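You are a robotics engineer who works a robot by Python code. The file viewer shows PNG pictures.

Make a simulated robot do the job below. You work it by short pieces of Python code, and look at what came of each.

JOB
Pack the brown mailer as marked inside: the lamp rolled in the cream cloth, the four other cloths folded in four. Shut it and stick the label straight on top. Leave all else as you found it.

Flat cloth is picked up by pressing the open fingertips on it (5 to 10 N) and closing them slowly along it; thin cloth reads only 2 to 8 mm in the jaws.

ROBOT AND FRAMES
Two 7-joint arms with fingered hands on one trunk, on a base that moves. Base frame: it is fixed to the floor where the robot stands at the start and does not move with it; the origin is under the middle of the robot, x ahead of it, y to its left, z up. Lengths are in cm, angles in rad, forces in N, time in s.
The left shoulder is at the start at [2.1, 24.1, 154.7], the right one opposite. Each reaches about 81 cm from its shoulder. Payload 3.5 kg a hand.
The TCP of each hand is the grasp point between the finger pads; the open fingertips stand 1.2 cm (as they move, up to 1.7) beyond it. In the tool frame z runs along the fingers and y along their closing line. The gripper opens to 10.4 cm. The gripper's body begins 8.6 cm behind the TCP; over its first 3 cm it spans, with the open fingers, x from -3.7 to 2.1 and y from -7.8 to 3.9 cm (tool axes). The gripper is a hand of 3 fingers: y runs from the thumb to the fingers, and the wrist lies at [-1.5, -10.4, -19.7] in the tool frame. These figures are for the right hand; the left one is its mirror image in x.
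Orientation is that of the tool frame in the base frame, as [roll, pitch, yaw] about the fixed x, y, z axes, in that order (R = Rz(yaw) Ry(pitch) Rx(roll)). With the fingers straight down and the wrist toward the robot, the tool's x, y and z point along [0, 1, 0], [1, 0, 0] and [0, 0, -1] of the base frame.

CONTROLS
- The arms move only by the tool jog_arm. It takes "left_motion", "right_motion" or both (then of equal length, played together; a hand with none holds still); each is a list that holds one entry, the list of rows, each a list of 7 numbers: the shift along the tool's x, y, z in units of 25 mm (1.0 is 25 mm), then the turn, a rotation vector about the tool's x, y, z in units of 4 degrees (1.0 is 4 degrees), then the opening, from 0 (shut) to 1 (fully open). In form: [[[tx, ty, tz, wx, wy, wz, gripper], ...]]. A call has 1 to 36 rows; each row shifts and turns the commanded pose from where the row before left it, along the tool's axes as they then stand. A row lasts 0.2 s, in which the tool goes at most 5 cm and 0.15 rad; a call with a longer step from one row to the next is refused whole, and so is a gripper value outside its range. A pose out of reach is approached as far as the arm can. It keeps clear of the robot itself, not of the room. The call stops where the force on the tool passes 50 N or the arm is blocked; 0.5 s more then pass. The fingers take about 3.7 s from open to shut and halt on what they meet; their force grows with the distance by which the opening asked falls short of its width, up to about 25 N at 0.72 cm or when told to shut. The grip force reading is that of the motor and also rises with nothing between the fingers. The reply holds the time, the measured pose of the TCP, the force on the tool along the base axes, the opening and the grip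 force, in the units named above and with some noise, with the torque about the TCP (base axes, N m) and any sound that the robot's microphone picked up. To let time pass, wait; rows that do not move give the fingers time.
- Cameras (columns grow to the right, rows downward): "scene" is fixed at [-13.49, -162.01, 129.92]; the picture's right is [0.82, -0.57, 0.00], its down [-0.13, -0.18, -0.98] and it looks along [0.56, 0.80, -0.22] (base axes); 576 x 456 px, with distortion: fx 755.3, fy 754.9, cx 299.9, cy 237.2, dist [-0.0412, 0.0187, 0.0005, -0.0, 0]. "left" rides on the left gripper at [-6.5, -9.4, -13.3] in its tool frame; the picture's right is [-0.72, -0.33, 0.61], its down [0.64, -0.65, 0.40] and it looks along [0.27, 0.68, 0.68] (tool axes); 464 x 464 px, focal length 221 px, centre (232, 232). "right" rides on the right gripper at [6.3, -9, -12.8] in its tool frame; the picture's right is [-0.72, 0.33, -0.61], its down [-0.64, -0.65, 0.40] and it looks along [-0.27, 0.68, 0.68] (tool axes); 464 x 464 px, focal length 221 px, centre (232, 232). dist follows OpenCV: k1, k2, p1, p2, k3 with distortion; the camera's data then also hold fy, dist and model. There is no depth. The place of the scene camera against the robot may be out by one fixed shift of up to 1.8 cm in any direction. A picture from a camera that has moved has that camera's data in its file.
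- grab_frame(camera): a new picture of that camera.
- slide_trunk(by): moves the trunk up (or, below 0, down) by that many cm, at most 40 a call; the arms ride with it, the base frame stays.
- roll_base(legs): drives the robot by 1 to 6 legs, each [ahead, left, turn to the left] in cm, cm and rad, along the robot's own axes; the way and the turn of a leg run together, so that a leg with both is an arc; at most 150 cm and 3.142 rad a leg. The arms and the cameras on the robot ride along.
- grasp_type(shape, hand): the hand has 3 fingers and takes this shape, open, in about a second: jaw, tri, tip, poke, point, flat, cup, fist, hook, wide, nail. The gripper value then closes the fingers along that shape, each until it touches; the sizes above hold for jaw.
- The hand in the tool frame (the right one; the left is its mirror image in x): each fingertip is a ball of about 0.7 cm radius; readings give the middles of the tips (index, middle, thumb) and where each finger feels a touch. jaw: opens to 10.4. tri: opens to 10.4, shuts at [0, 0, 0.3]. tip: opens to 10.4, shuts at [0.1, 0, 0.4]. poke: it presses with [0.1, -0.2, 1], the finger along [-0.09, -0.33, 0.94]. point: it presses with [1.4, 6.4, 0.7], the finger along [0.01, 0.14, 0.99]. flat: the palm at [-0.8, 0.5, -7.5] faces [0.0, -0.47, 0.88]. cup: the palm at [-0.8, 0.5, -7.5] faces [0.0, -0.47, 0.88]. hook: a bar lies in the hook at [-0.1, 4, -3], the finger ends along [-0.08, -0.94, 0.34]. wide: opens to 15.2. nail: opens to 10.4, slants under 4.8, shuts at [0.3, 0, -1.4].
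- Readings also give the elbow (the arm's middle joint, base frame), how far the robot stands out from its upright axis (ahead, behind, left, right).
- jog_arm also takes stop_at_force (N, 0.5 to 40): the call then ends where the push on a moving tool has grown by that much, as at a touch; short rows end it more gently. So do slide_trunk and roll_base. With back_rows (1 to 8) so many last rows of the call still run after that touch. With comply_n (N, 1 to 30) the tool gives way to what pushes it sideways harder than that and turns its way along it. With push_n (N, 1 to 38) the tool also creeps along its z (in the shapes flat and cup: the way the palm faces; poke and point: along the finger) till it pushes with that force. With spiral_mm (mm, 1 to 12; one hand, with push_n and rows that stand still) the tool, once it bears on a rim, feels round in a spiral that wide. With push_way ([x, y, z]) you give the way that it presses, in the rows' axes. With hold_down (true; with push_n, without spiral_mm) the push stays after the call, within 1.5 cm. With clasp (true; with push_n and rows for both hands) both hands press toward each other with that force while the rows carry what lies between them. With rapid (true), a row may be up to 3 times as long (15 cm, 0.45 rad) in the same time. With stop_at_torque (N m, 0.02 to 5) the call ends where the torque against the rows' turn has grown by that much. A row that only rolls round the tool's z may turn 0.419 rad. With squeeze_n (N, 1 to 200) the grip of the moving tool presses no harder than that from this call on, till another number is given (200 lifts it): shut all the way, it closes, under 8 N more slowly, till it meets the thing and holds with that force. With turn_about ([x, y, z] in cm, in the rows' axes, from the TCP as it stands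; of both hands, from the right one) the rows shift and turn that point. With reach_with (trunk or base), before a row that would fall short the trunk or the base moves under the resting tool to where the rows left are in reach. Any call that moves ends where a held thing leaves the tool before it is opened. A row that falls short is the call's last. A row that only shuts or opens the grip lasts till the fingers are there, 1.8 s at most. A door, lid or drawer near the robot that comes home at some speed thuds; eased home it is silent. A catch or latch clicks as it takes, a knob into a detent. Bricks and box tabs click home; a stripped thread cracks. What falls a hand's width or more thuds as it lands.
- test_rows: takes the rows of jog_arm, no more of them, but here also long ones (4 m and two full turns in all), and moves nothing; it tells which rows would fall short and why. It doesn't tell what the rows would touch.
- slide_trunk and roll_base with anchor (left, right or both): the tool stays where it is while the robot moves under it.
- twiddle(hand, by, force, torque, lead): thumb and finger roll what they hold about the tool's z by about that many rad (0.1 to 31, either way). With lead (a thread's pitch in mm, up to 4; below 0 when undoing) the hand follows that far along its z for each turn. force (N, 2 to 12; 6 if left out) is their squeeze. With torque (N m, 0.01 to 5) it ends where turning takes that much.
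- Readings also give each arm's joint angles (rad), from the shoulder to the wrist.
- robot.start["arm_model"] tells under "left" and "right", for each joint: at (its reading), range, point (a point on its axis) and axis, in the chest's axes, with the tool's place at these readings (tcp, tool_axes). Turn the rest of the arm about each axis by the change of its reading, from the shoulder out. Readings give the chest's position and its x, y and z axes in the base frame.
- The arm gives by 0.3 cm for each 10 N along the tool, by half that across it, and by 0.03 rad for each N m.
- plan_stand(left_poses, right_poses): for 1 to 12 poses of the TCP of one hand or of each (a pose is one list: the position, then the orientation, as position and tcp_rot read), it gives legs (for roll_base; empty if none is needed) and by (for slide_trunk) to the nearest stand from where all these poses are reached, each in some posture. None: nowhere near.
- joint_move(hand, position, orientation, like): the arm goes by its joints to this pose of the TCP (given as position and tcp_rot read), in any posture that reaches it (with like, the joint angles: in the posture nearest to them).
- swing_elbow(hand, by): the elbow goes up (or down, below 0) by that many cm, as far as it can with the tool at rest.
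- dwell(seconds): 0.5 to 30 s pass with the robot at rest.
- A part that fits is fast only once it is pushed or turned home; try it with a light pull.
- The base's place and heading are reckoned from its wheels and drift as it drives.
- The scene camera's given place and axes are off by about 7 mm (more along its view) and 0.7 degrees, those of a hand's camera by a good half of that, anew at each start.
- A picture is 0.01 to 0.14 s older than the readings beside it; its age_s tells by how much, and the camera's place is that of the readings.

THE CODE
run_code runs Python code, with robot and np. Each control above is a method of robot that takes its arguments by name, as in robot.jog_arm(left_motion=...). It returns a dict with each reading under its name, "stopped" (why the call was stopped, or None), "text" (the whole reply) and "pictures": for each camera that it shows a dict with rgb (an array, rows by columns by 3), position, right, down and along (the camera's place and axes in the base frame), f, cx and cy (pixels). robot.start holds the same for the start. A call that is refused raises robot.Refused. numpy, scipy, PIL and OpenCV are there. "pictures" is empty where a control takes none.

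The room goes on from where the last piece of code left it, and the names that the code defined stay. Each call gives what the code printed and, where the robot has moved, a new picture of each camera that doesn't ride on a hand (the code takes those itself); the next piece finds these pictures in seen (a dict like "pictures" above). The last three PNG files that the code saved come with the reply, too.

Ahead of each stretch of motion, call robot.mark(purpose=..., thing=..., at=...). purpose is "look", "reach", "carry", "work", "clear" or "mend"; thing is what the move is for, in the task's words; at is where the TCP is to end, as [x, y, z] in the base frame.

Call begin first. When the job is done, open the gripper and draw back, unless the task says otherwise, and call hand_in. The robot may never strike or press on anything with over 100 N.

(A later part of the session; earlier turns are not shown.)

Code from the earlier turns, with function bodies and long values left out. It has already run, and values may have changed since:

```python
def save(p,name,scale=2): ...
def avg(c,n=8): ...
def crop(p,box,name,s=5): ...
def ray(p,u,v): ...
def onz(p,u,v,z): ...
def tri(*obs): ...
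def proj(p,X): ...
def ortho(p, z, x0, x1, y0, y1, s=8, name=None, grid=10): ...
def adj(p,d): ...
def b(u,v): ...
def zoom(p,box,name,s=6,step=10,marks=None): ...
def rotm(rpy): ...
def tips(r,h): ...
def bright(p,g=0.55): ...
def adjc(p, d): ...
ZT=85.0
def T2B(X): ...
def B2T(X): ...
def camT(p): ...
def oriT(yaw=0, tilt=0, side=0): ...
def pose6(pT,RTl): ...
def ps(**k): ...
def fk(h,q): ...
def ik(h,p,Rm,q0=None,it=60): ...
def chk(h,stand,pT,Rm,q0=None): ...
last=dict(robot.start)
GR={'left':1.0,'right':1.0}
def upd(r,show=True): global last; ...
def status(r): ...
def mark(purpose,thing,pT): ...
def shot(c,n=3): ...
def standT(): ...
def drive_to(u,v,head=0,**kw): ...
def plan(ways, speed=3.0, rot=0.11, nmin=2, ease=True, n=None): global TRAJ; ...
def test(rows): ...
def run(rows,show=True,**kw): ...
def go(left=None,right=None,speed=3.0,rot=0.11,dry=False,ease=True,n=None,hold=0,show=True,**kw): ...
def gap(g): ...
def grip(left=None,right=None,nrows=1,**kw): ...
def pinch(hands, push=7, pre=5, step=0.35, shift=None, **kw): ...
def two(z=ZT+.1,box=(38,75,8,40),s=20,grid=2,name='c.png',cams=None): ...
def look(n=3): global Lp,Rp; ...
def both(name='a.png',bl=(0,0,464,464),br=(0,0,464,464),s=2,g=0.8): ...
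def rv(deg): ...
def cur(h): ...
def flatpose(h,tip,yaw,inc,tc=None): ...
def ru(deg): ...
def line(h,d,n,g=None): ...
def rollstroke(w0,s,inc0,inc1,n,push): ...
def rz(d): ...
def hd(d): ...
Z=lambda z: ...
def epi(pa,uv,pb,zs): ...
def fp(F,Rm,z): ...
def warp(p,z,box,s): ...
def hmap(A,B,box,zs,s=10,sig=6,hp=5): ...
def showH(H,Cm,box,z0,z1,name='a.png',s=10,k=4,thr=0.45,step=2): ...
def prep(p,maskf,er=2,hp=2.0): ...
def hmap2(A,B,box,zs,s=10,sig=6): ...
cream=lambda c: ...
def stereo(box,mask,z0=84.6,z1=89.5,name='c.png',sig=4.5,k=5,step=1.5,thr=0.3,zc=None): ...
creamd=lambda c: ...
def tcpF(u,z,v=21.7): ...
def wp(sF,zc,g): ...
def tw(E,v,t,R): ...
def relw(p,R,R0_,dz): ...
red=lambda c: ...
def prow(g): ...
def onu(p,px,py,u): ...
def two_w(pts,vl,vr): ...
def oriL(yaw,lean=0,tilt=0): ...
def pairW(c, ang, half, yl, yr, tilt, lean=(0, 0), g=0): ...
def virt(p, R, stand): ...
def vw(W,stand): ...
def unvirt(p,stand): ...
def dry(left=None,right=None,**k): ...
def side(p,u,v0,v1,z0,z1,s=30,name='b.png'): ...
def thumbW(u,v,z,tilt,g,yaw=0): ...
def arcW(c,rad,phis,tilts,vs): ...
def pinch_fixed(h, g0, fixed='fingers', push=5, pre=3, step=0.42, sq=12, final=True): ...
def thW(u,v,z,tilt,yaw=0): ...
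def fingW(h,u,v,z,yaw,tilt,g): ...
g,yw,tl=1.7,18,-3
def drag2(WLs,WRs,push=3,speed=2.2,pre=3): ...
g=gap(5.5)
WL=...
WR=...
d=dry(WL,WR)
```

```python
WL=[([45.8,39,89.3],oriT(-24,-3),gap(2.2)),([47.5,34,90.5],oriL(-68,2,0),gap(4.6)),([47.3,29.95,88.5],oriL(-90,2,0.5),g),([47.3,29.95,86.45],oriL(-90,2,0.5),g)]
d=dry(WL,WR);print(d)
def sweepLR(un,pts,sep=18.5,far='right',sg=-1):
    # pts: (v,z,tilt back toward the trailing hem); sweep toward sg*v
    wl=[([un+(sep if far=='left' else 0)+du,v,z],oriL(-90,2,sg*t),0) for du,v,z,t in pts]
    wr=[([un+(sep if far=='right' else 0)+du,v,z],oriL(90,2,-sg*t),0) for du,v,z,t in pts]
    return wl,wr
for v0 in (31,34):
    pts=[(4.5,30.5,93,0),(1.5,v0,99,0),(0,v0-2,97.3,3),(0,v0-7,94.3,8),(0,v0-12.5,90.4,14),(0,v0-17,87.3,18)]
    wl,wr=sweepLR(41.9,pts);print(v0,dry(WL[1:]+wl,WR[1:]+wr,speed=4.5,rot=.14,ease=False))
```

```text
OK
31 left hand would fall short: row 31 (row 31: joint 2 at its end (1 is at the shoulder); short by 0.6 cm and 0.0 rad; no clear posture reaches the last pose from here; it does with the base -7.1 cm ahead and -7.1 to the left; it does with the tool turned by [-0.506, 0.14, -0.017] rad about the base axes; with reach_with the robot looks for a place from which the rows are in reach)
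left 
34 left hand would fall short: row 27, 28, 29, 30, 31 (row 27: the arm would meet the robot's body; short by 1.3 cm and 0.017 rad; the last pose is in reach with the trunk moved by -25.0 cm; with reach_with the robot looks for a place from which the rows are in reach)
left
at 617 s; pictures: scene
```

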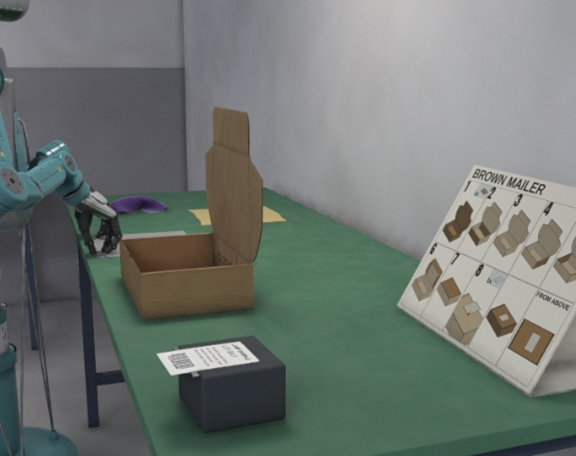

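```python
mark('reach','grey cloth',[47.3,29.95,86.45])
r=go(left=WL,right=WR,speed=3,rot=.13,show=False)
mark('work','grey cloth',[47.3,29.95,86.1])
def closerows(g0,g1=1.25,pre=3,step=0.4):
    n=int(np.ceil((g0-g1)/step));return [prow(g0) for _ in range(pre)]+[prow(x) for x in np.linspace(g0,g1,n+1)[1:]]
r=run({'left':closerows(5.5),'right':closerows(5.5)},push_n=6,squeeze_n=12)
look(3);both('a.png',s=2);two(z=ZT+.1,box=(38,76,10,50),s=16,grid=2,name='b.png')
for h in ('left','right'): print(h,[B2T(t).round(2) for t in tips(last,h)])
```

```text
t 626.2 stopped: None
  left [47.32 29.82 85.76] z [ 0.03 -0.02 -1.  ] y [-0.   -1.    0.02] F [ 1.4 -0.5  6.5] gap 1.18 gf 4.4 elb [ 37.  66. 102.]
  right [65.81 29.54 85.68] z [ 0.04  0.01 -1.  ] y [0.   1.   0.01] F [0.4 1.2 7.3] gap 1.33 gf 3.7 elb [ 43.   4. 109.]
  > left_mean force: [0.42, -0.49, 5.64]
  > right_mean force: [0.57, 0.12, 5.6]
  > right_touch: [[0.99, 0.9, 0.92], -, [0.4, -0.77, 1.05]]
  > left joints allow a turn about the tool's z of: [2.269, -1.222]
  > right joints allow a turn about the tool's z of: [3.491, -0.698]
left [array([46.76, 28.84, 85.84]), array([48.47, 28.66, 85.82]), array([47.41, 30.47, 85.99])]
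right [array([65.23, 30.3 , 85.86]), array([66.88, 30.69, 85.79]), array([65.7 , 28.94, 85.94])]
at 627 s; pictures: scene, a.png, b.png
```

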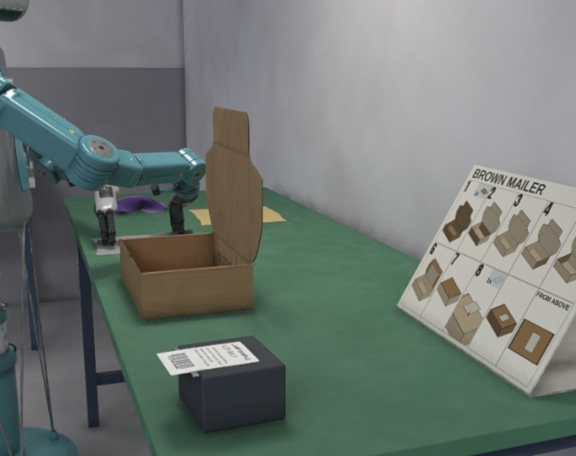

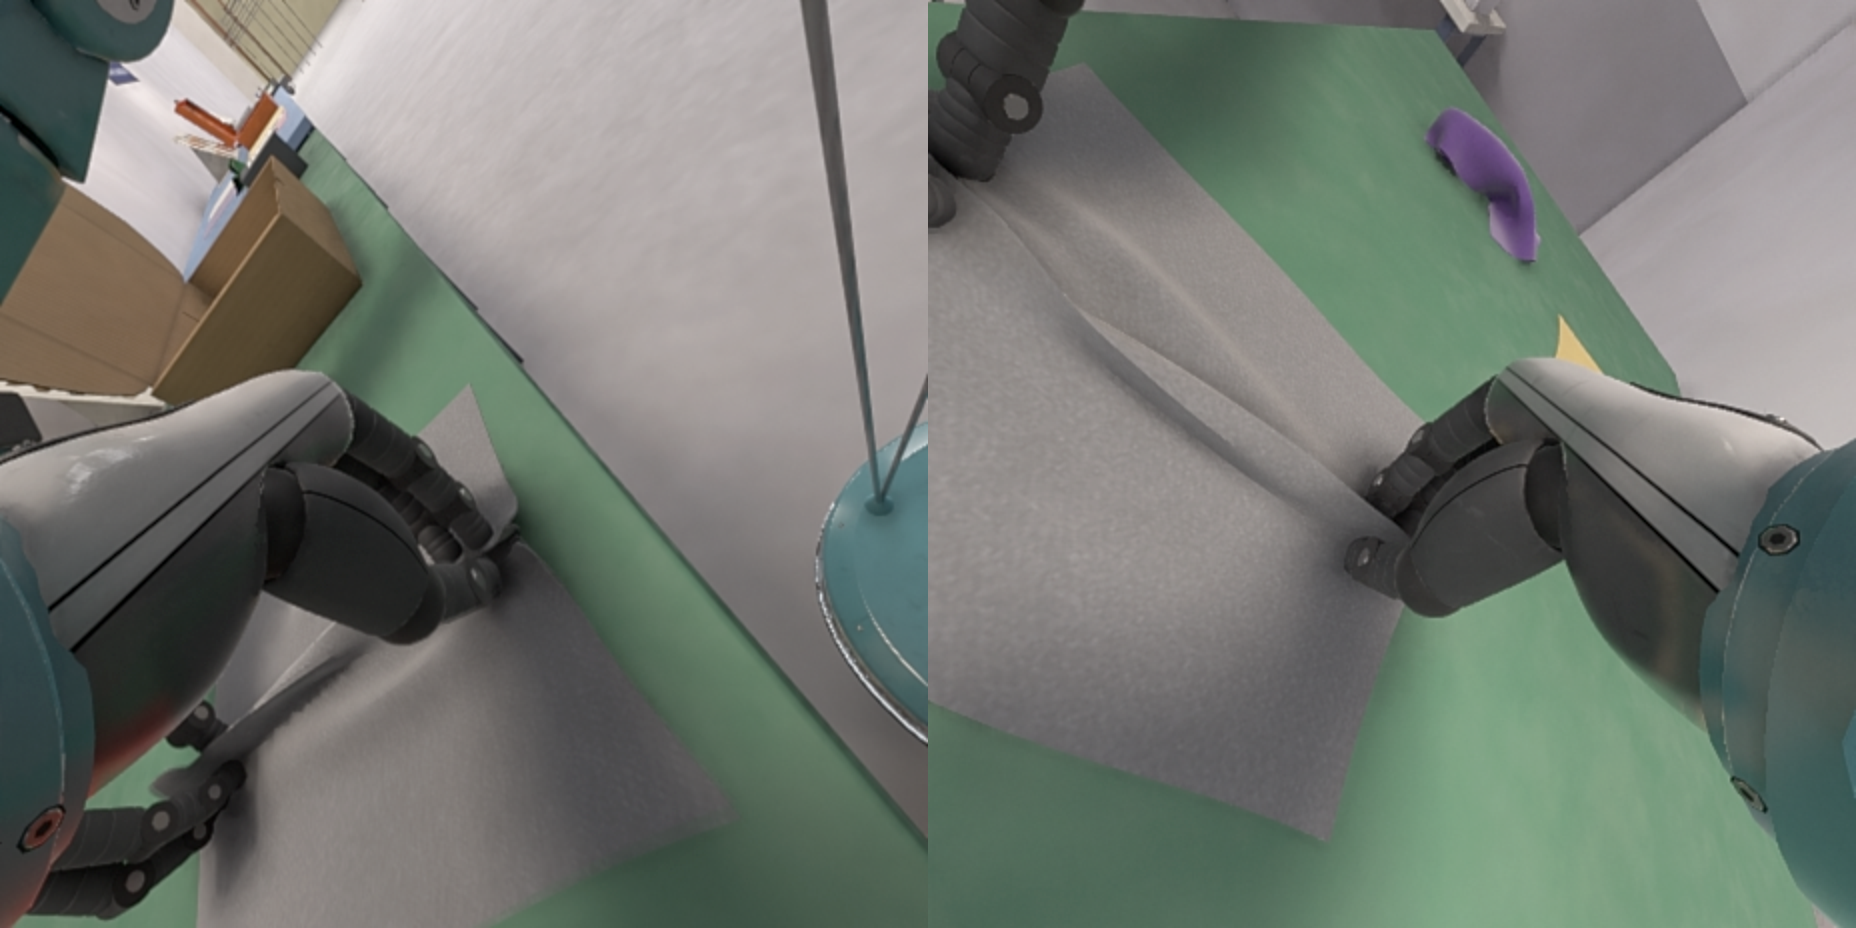

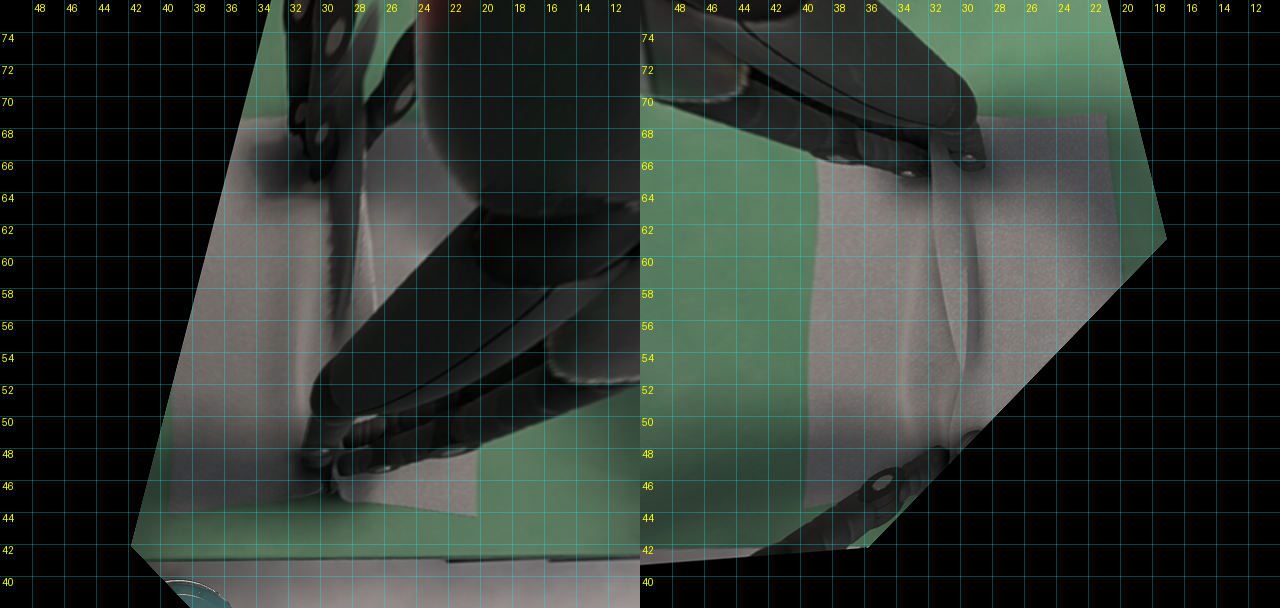

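```python
look(8);both('a.png',(170,220,290,340),(0,40,120,160),s=7,g=0.6)
Sp=shot('scene',8);zoom(bright(Sp,.7),(85,215,145,262),'b.png',s=14,step=0)
r=upd(robot.dwell(seconds=0.5));print(last['left_fingertips'],last['right_fingertips'])
```

```text
t 627.3 stopped: None
  left [47.32 29.8  85.72] z [ 0.03 -0.02 -1.  ] y [ 0.   -1.    0.02] F [ 1.3 -0.3  8.2] gap 1.01 gf 0.9 elb [ 37.  66. 102.]
  right [65.8  29.55 85.66] z [ 0.04  0.01 -1.  ] y [0.   1.   0.01] F [0.1 0.5 9.5] gap 1.07 gf 0.6 elb [ 43.   4. 109.]
  > left_mean force: [0.95, -0.83, 7.8]
  > left_touch: [-, -, [-0.25, -1.25, 1.12]]
  > right_mean force: [0.23, 0.38, 9.36]
  > right_touch: [[0.94, 1.01, 1.12], -, [0.43, -1.07, 1.08]]
[[-0.62, 0.93, 0.33], [1.11, 1.28, 0.43], [0.03, -0.95, 0.2]] [[0.62, 0.93, 0.37], [-1.12, 1.23, 0.48], [0.17, -0.88, 0.15]]
at 627 s; pictures: scene, a.png, b.png
```

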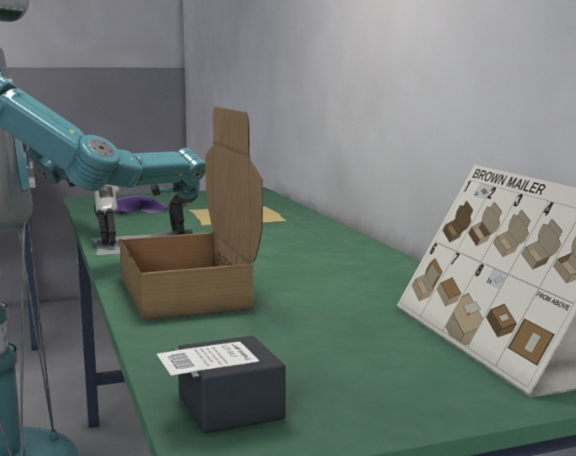

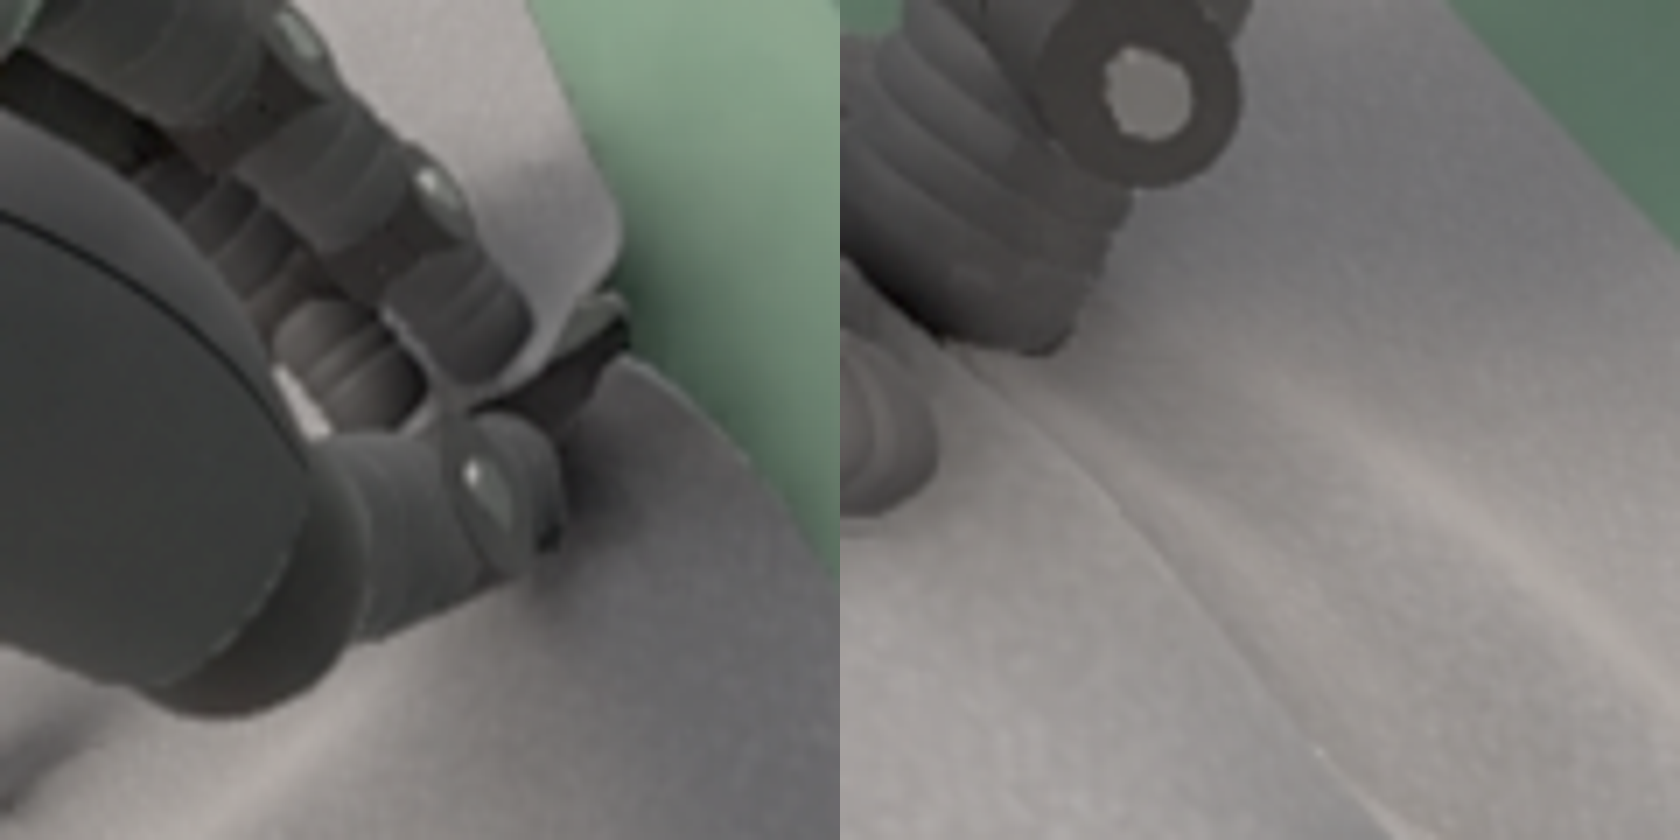

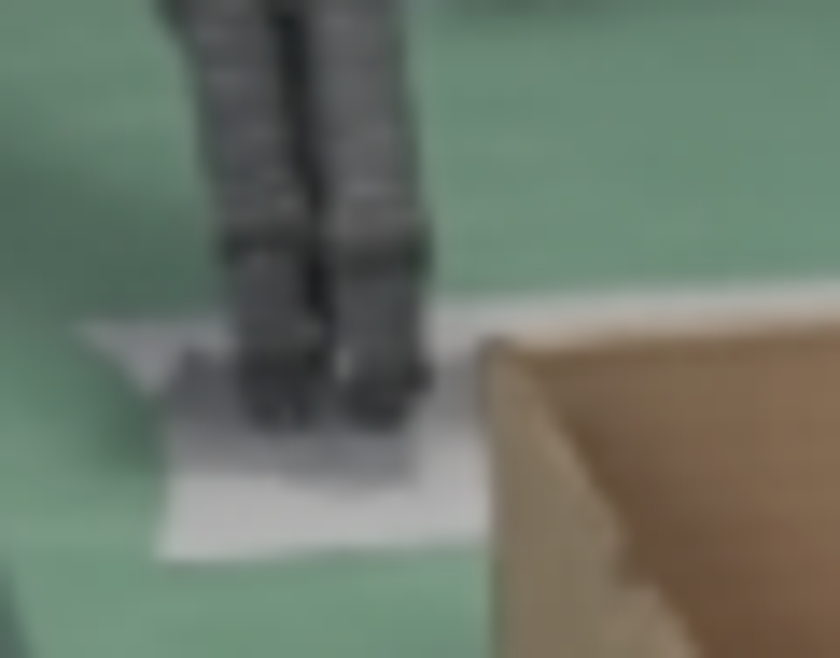

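```python
rows=[prow(0.5),prow(0),prow(0)]
r=run({'left':rows,'right':rows},push_n=6,squeeze_n=10)
print(last['left_fingertips'],last['right_fingertips'])
if not r['stopped']:
    mark('carry','grey cloth',[47.3,31,99])
    pl,pr=cur('left')[0],cur('right')[0]
    r=go(left=[([pl[0],pl[1],91],None,0)],right=[([pr[0],pr[1],91],None,0)],speed=1.8)
look(3);both('a.png',s=2)
print(last['left_fingertips'],last['right_fingertips'])
```

```text
t 628.2 stopped: None
  left [47.39 29.82 85.84] z [ 0.03 -0.01 -1.  ] y [ 0.   -1.    0.01] F [ 2.1 -1.   5.2] gap 0.85 gf 9.8 elb [ 37.  66. 102.]
  right [65.82 29.54 85.86] z [ 0.04  0.01 -1.  ] y [0.   1.   0.01] F [0.5 0.7 5.1] gap 0.81 gf 10.2 elb [ 43.   4. 109.]
  > left_mean force: [1.37, -1.39, 5.55]
  > right_mean force: [0.56, 0.83, 5.34]
  > right_touch: [[1.05, 0.69, 1.15], -, -]
  > left joints allow a turn about the tool's z of: [2.269, -1.222]
  > right joints allow a turn about the tool's z of: [3.491, -0.698]
[[-0.64, 0.79, 0.29], [1.09, 1.03, 0.35], [0.12, -0.57, 0.02]] [[0.51, 0.67, 0.3], [-1.12, 0.91, 0.22], [0.08, -0.59, 0.1]]
t 629.6 stopped: None
  left [47.33 29.93 90.95] z [ 0.03 -0.01 -1.  ] y [ 0.   -1.    0.01] F [ 0.6 -0.8 -0.3] gap 0.59 gf 10.0 elb [ 38.  66. 103.]
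  right [65.82 29.43 90.92] z [ 0.04  0.01 -1.  ] y [0.   1.   0.01] F [ 0.  -0.4 -0.8] gap 0.75 gf 10.4 elb [ 44.   3. 111.]
  > left joints allow a turn about the tool's z of: [2.967, -1.222]
  > right joints allow a turn about the tool's z of: [2.618, -1.047]
[[-0.64, 0.76, 0.33], [1.14, 0.95, 0.33], [0.01, -0.46, 0.13]] [[0.51, 0.67, 0.3], [-1.1, 0.84, 0.16], [0.08, -0.59, 0.1]]
at 630 s; pictures: scene, a.png
```

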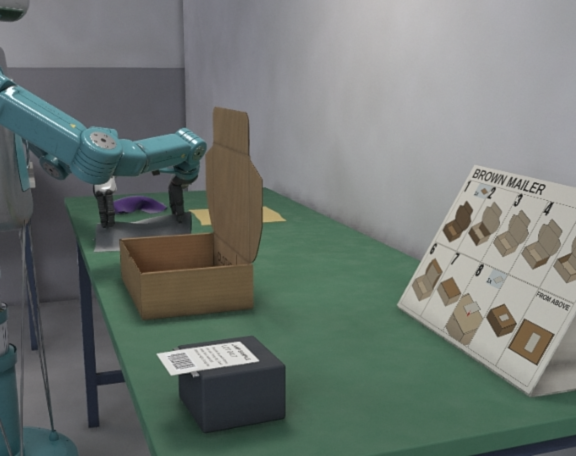

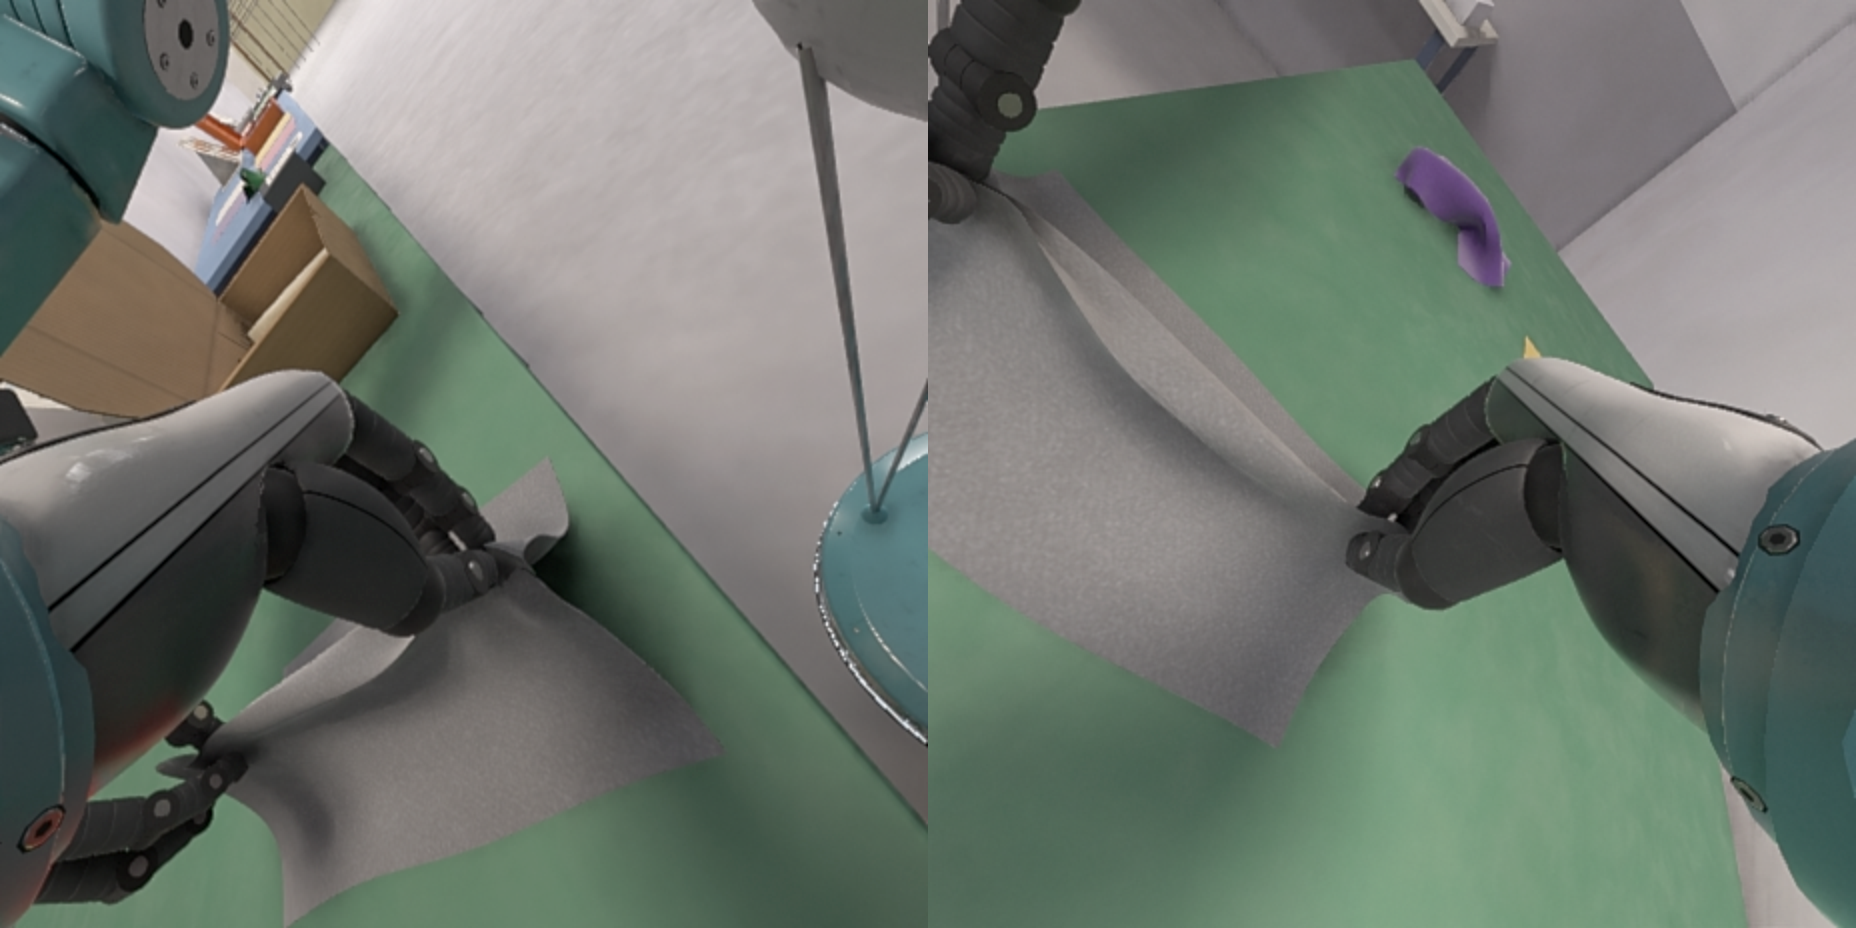

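```python
r=go(left=[([47.3,32,99.5],oriL(-90,2,0),0)],right=[([65.8,32,99.5],oriL(90,2,0),0)],speed=2.2,show=False)
r=drive_to(9.7,36,0)
look(3);both('a.png',s=2)
Sp=shot('scene',6);zoom(bright(Sp,.7),(50,160,200,262),'b.png',s=7,step=0)
pts=[(0,29.5,97.2,3),(0,24.5,94.2,8),(0,19,90.4,14),(0,14.5,87.3,18)]
wl,wr=sweepLR(41.9,pts);print(dry(wl,wr))
```

```text
t 632.9 stopped: None
  left [41.82 30.71 99.48] z [ 0.04  0.   -1.  ] y [-0. -1. -0.] F [ 0.5  0.  -0.1] gap 0.59 gf 9.7 elb [ 36.  65. 106.]
  right [60.31 30.61 99.52] z [ 0.03 -0.   -1.  ] y [ 0.01  1.   -0.  ] F [-0.1  0.4  0.2] gap 0.75 gf 10.1 elb [ 40.   2. 114.]
stand (array([ 9.276, 36.054]), np.float64(0.00856423815511842)) [21.46, 31.39, 126.72]
OK
at 634 s; pictures: scene, a.png, b.png
```

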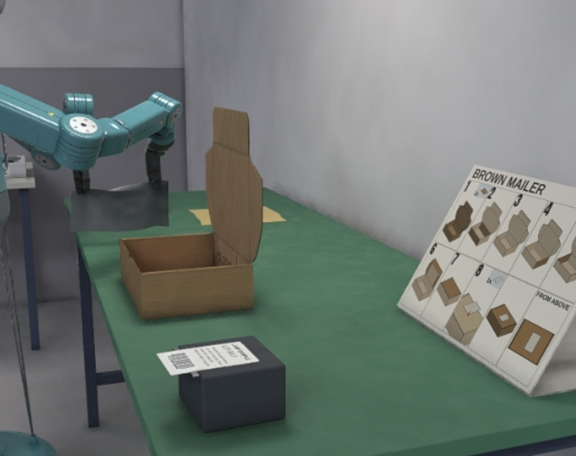

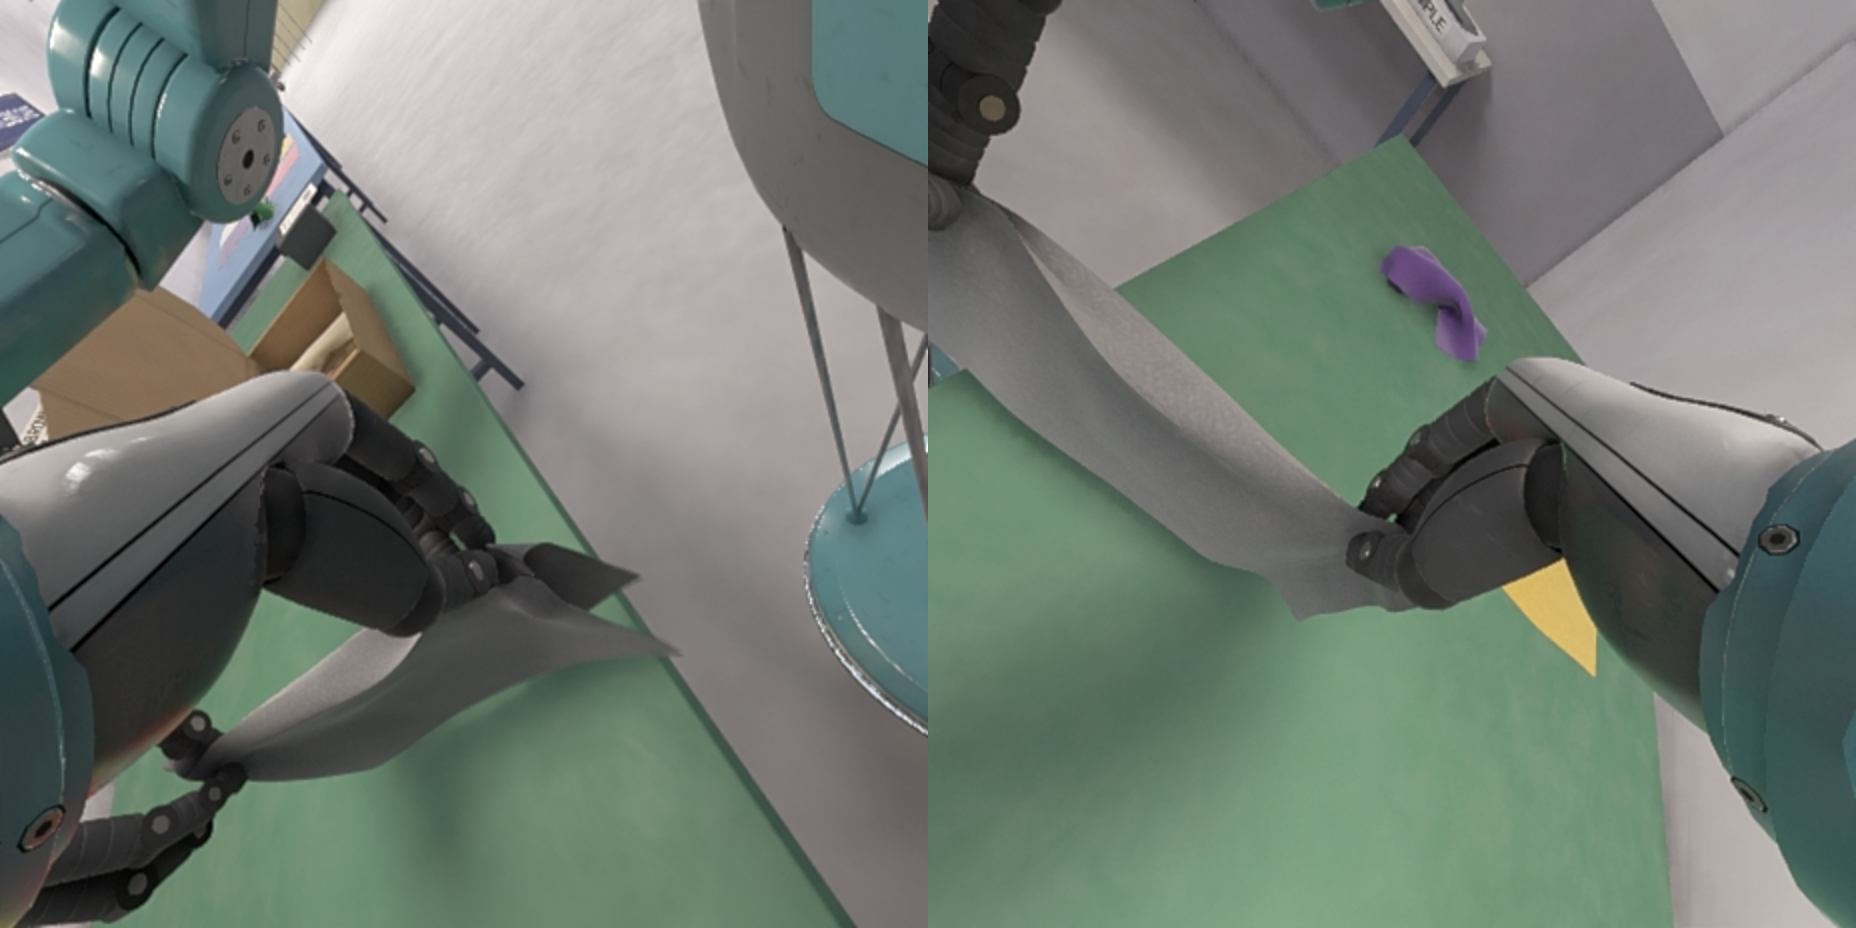

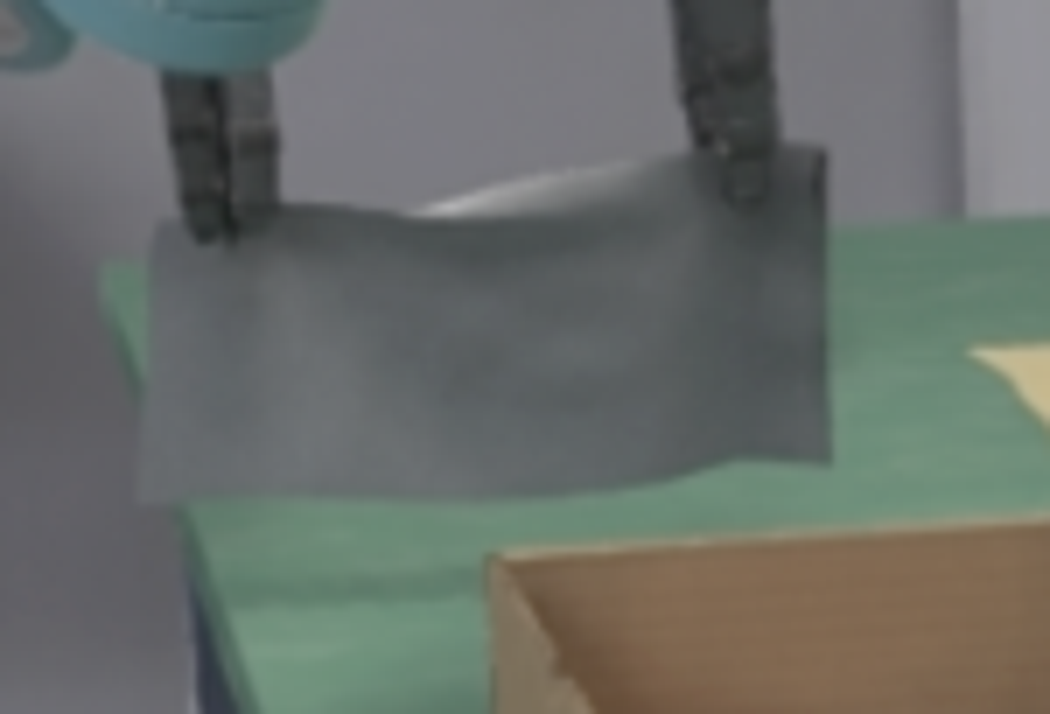

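```python
mark('work','grey cloth',[41.9,14.5,87.3])
r=go(left=wl,right=wr,speed=1.9)
look(3);both('a.png',s=2);two(z=ZT+.2,box=(34,68,6,32),s=20,grid=2,name='b.png')
```

```text
t 636.7 stopped: None
  left [41.85 14.55 87.31] z [ 0.04  0.31 -0.95] y [ 0.01 -0.95 -0.31] F [ 2.   1.  -0.4] gap 0.59 gf 10.2 elb [ 37.  46. 112.]
  right [60.41 14.55 87.26] z [ 0.04  0.31 -0.95] y [-0.01  0.95  0.31] F [ 0.5 -0.2 -0.7] gap 0.75 gf 9.7 elb [ 34.  -3. 109.]
  > left joints allow a turn about the tool's z of: [0.0, -0.524]
  > right joints allow a turn about the tool's z of: [2.269, -0.524]
at 637 s; pictures: scene, a.png, b.png
```

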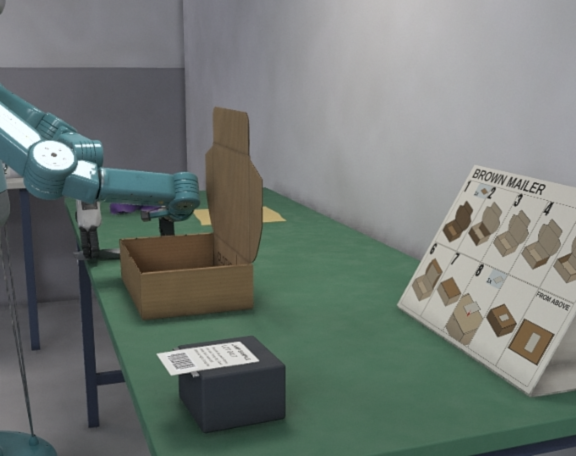

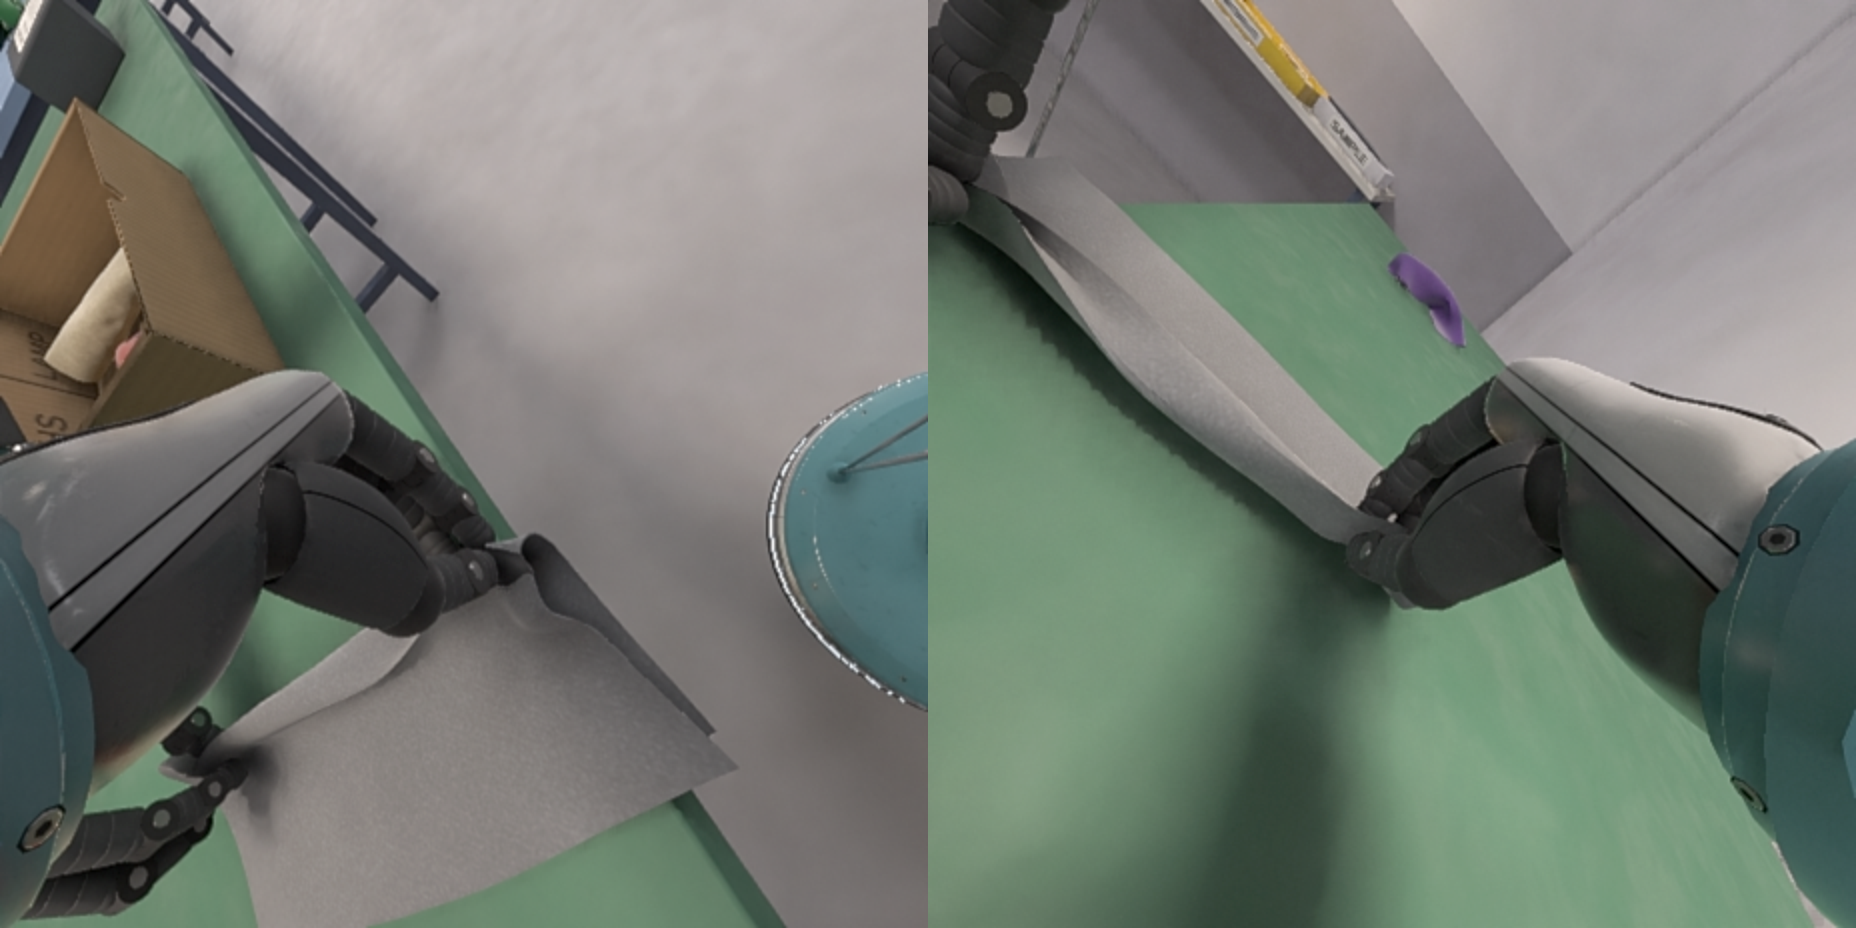

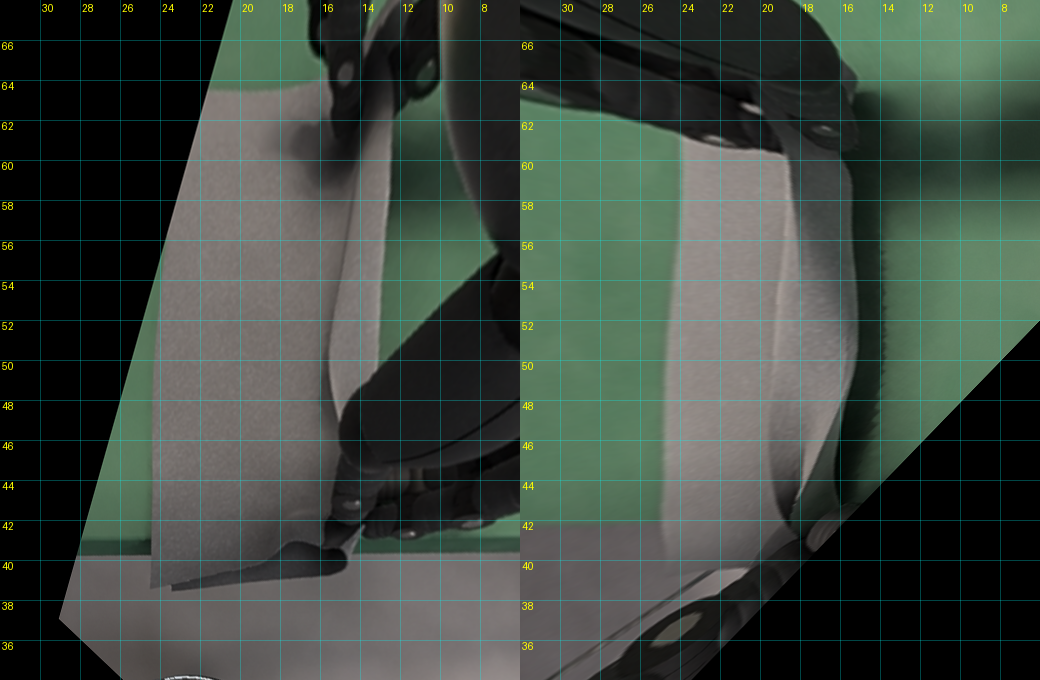

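```python
mark('clear','grey cloth',[45,22,92])
g=gap(3.0)
r=go(left=[([41.85,14.4,87.9],oriL(-90,2,-14),g)],right=[([60.4,14.4,87.8],oriL(90,2,14),g)],n=6,ease=False,hold=1,show=False)
WL=[([42,14.6,92],oriL(-90,2,-10),g),([46,27,94],oriL(-90,3,0),gap(5)),([51,29,94],oriL(-90,3,0),gap(7)),([52,24,92.5],oriL(-90,3,0),gap(8.5)),([52.3,19.5,91],oriL(-90,3,0),gap(8.8))]
WR=[([60.2,14.4,92],oriL(88,2,10),g),([55,12.5,95],oriT(55,10),gap(3.5)),([42,13,94],oriT(20,20),gap(4.2)),([35,17,90.5],oriT(5,35),gap(5)),([33.8,19,86],oriT(0,52),gap(5))]
d=dry(WL,WR,speed=3.2,rot=.13);print(d)
print(dry(WL+WL[-1:]*2,WR+[thumbW(39.8,19,82,72,5),thumbW(40.5,19,85.5,55,3)],speed=4.5,rot=.14,ease=False))
if d=='OK':
    mark('reach','grey cloth',WR[-1][0])
    r=go(left=WL,right=WR,speed=3.2,rot=.13)
    look(3);both('a.png',s=2);two(z=ZT+.2,box=(34,68,6,32),s=20,grid=2,name='b.png')
```

```text
right hand would fall short: row 12, 13, 14, 15 (row 12: joint 4 at its end (1 is at the shoulder); short by 0.5 cm and 0.017 rad; another posture of the arm reaches the last pose; with reach_with the robot looks for a place from which the rows are in reach)
left 
right hand would fall short: row 12, 13, 14, 15 (row 12: joint 4 at its end (1 is at the shoulder); short by 0.8 cm and 0.035 rad; another posture of the arm reaches the last pose; with reach_with the robot looks for a place from which the rows are in reach)
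left
at 638 s; pictures: scene
```

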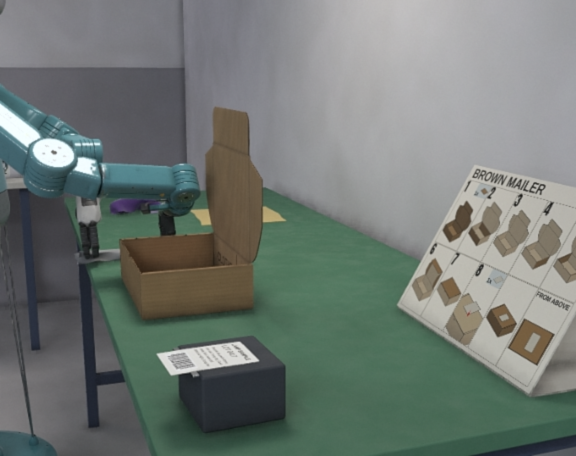

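```python
WR=[([60.2,14.4,92],oriL(88,2,14),g),([55,12.5,94],oriT(55,24),gap(3.5)),([43,14,92.5],oriT(22,38),gap(4.2)),([36,17.5,89.5],oriT(5,50),gap(5)),([34.3,19,86],oriT(0,60),gap(5))]
d=dry(WL,WR,speed=3.2,rot=.13);print(d)
print(dry(WL+WL[-1:]*2,WR+[thumbW(39.8,19,82,72,5),thumbW(40.5,19,85.5,55,3)],speed=4.5,rot=.14,ease=False))
if d=='OK':
    mark('reach','grey cloth',WR[-1][0])
    r=go(left=WL,right=WR,speed=3.2,rot=.13)
    look(3);both('a.png',s=2);two(z=ZT+.2,box=(34,68,6,32),s=20,grid=2,name='b.png')
```

```text
OK
OK
t 642.6 stopped: None
  left [52.3  19.54 91.05] z [ 0.05  0.   -1.  ] y [ 0. -1. -0.] F [ 0.4  0.1 -0.2] gap 8.8 gf 0.0 elb [ 41.  55. 114.]
  right [34.28 19.09 85.95] z [ 0.87 -0.01 -0.5 ] y [ 0.5  -0.    0.87] F [0.1 1.1 0.4] gap 4.88 gf 0.1 elb [ -7.  10. 106.]
  > left joints allow a turn about the tool's z of: [0.698, -1.745]
  > right joints allow a turn about the tool's z of: [0.698, -2.967]
at 643 s; pictures: scene, a.png, b.png
```

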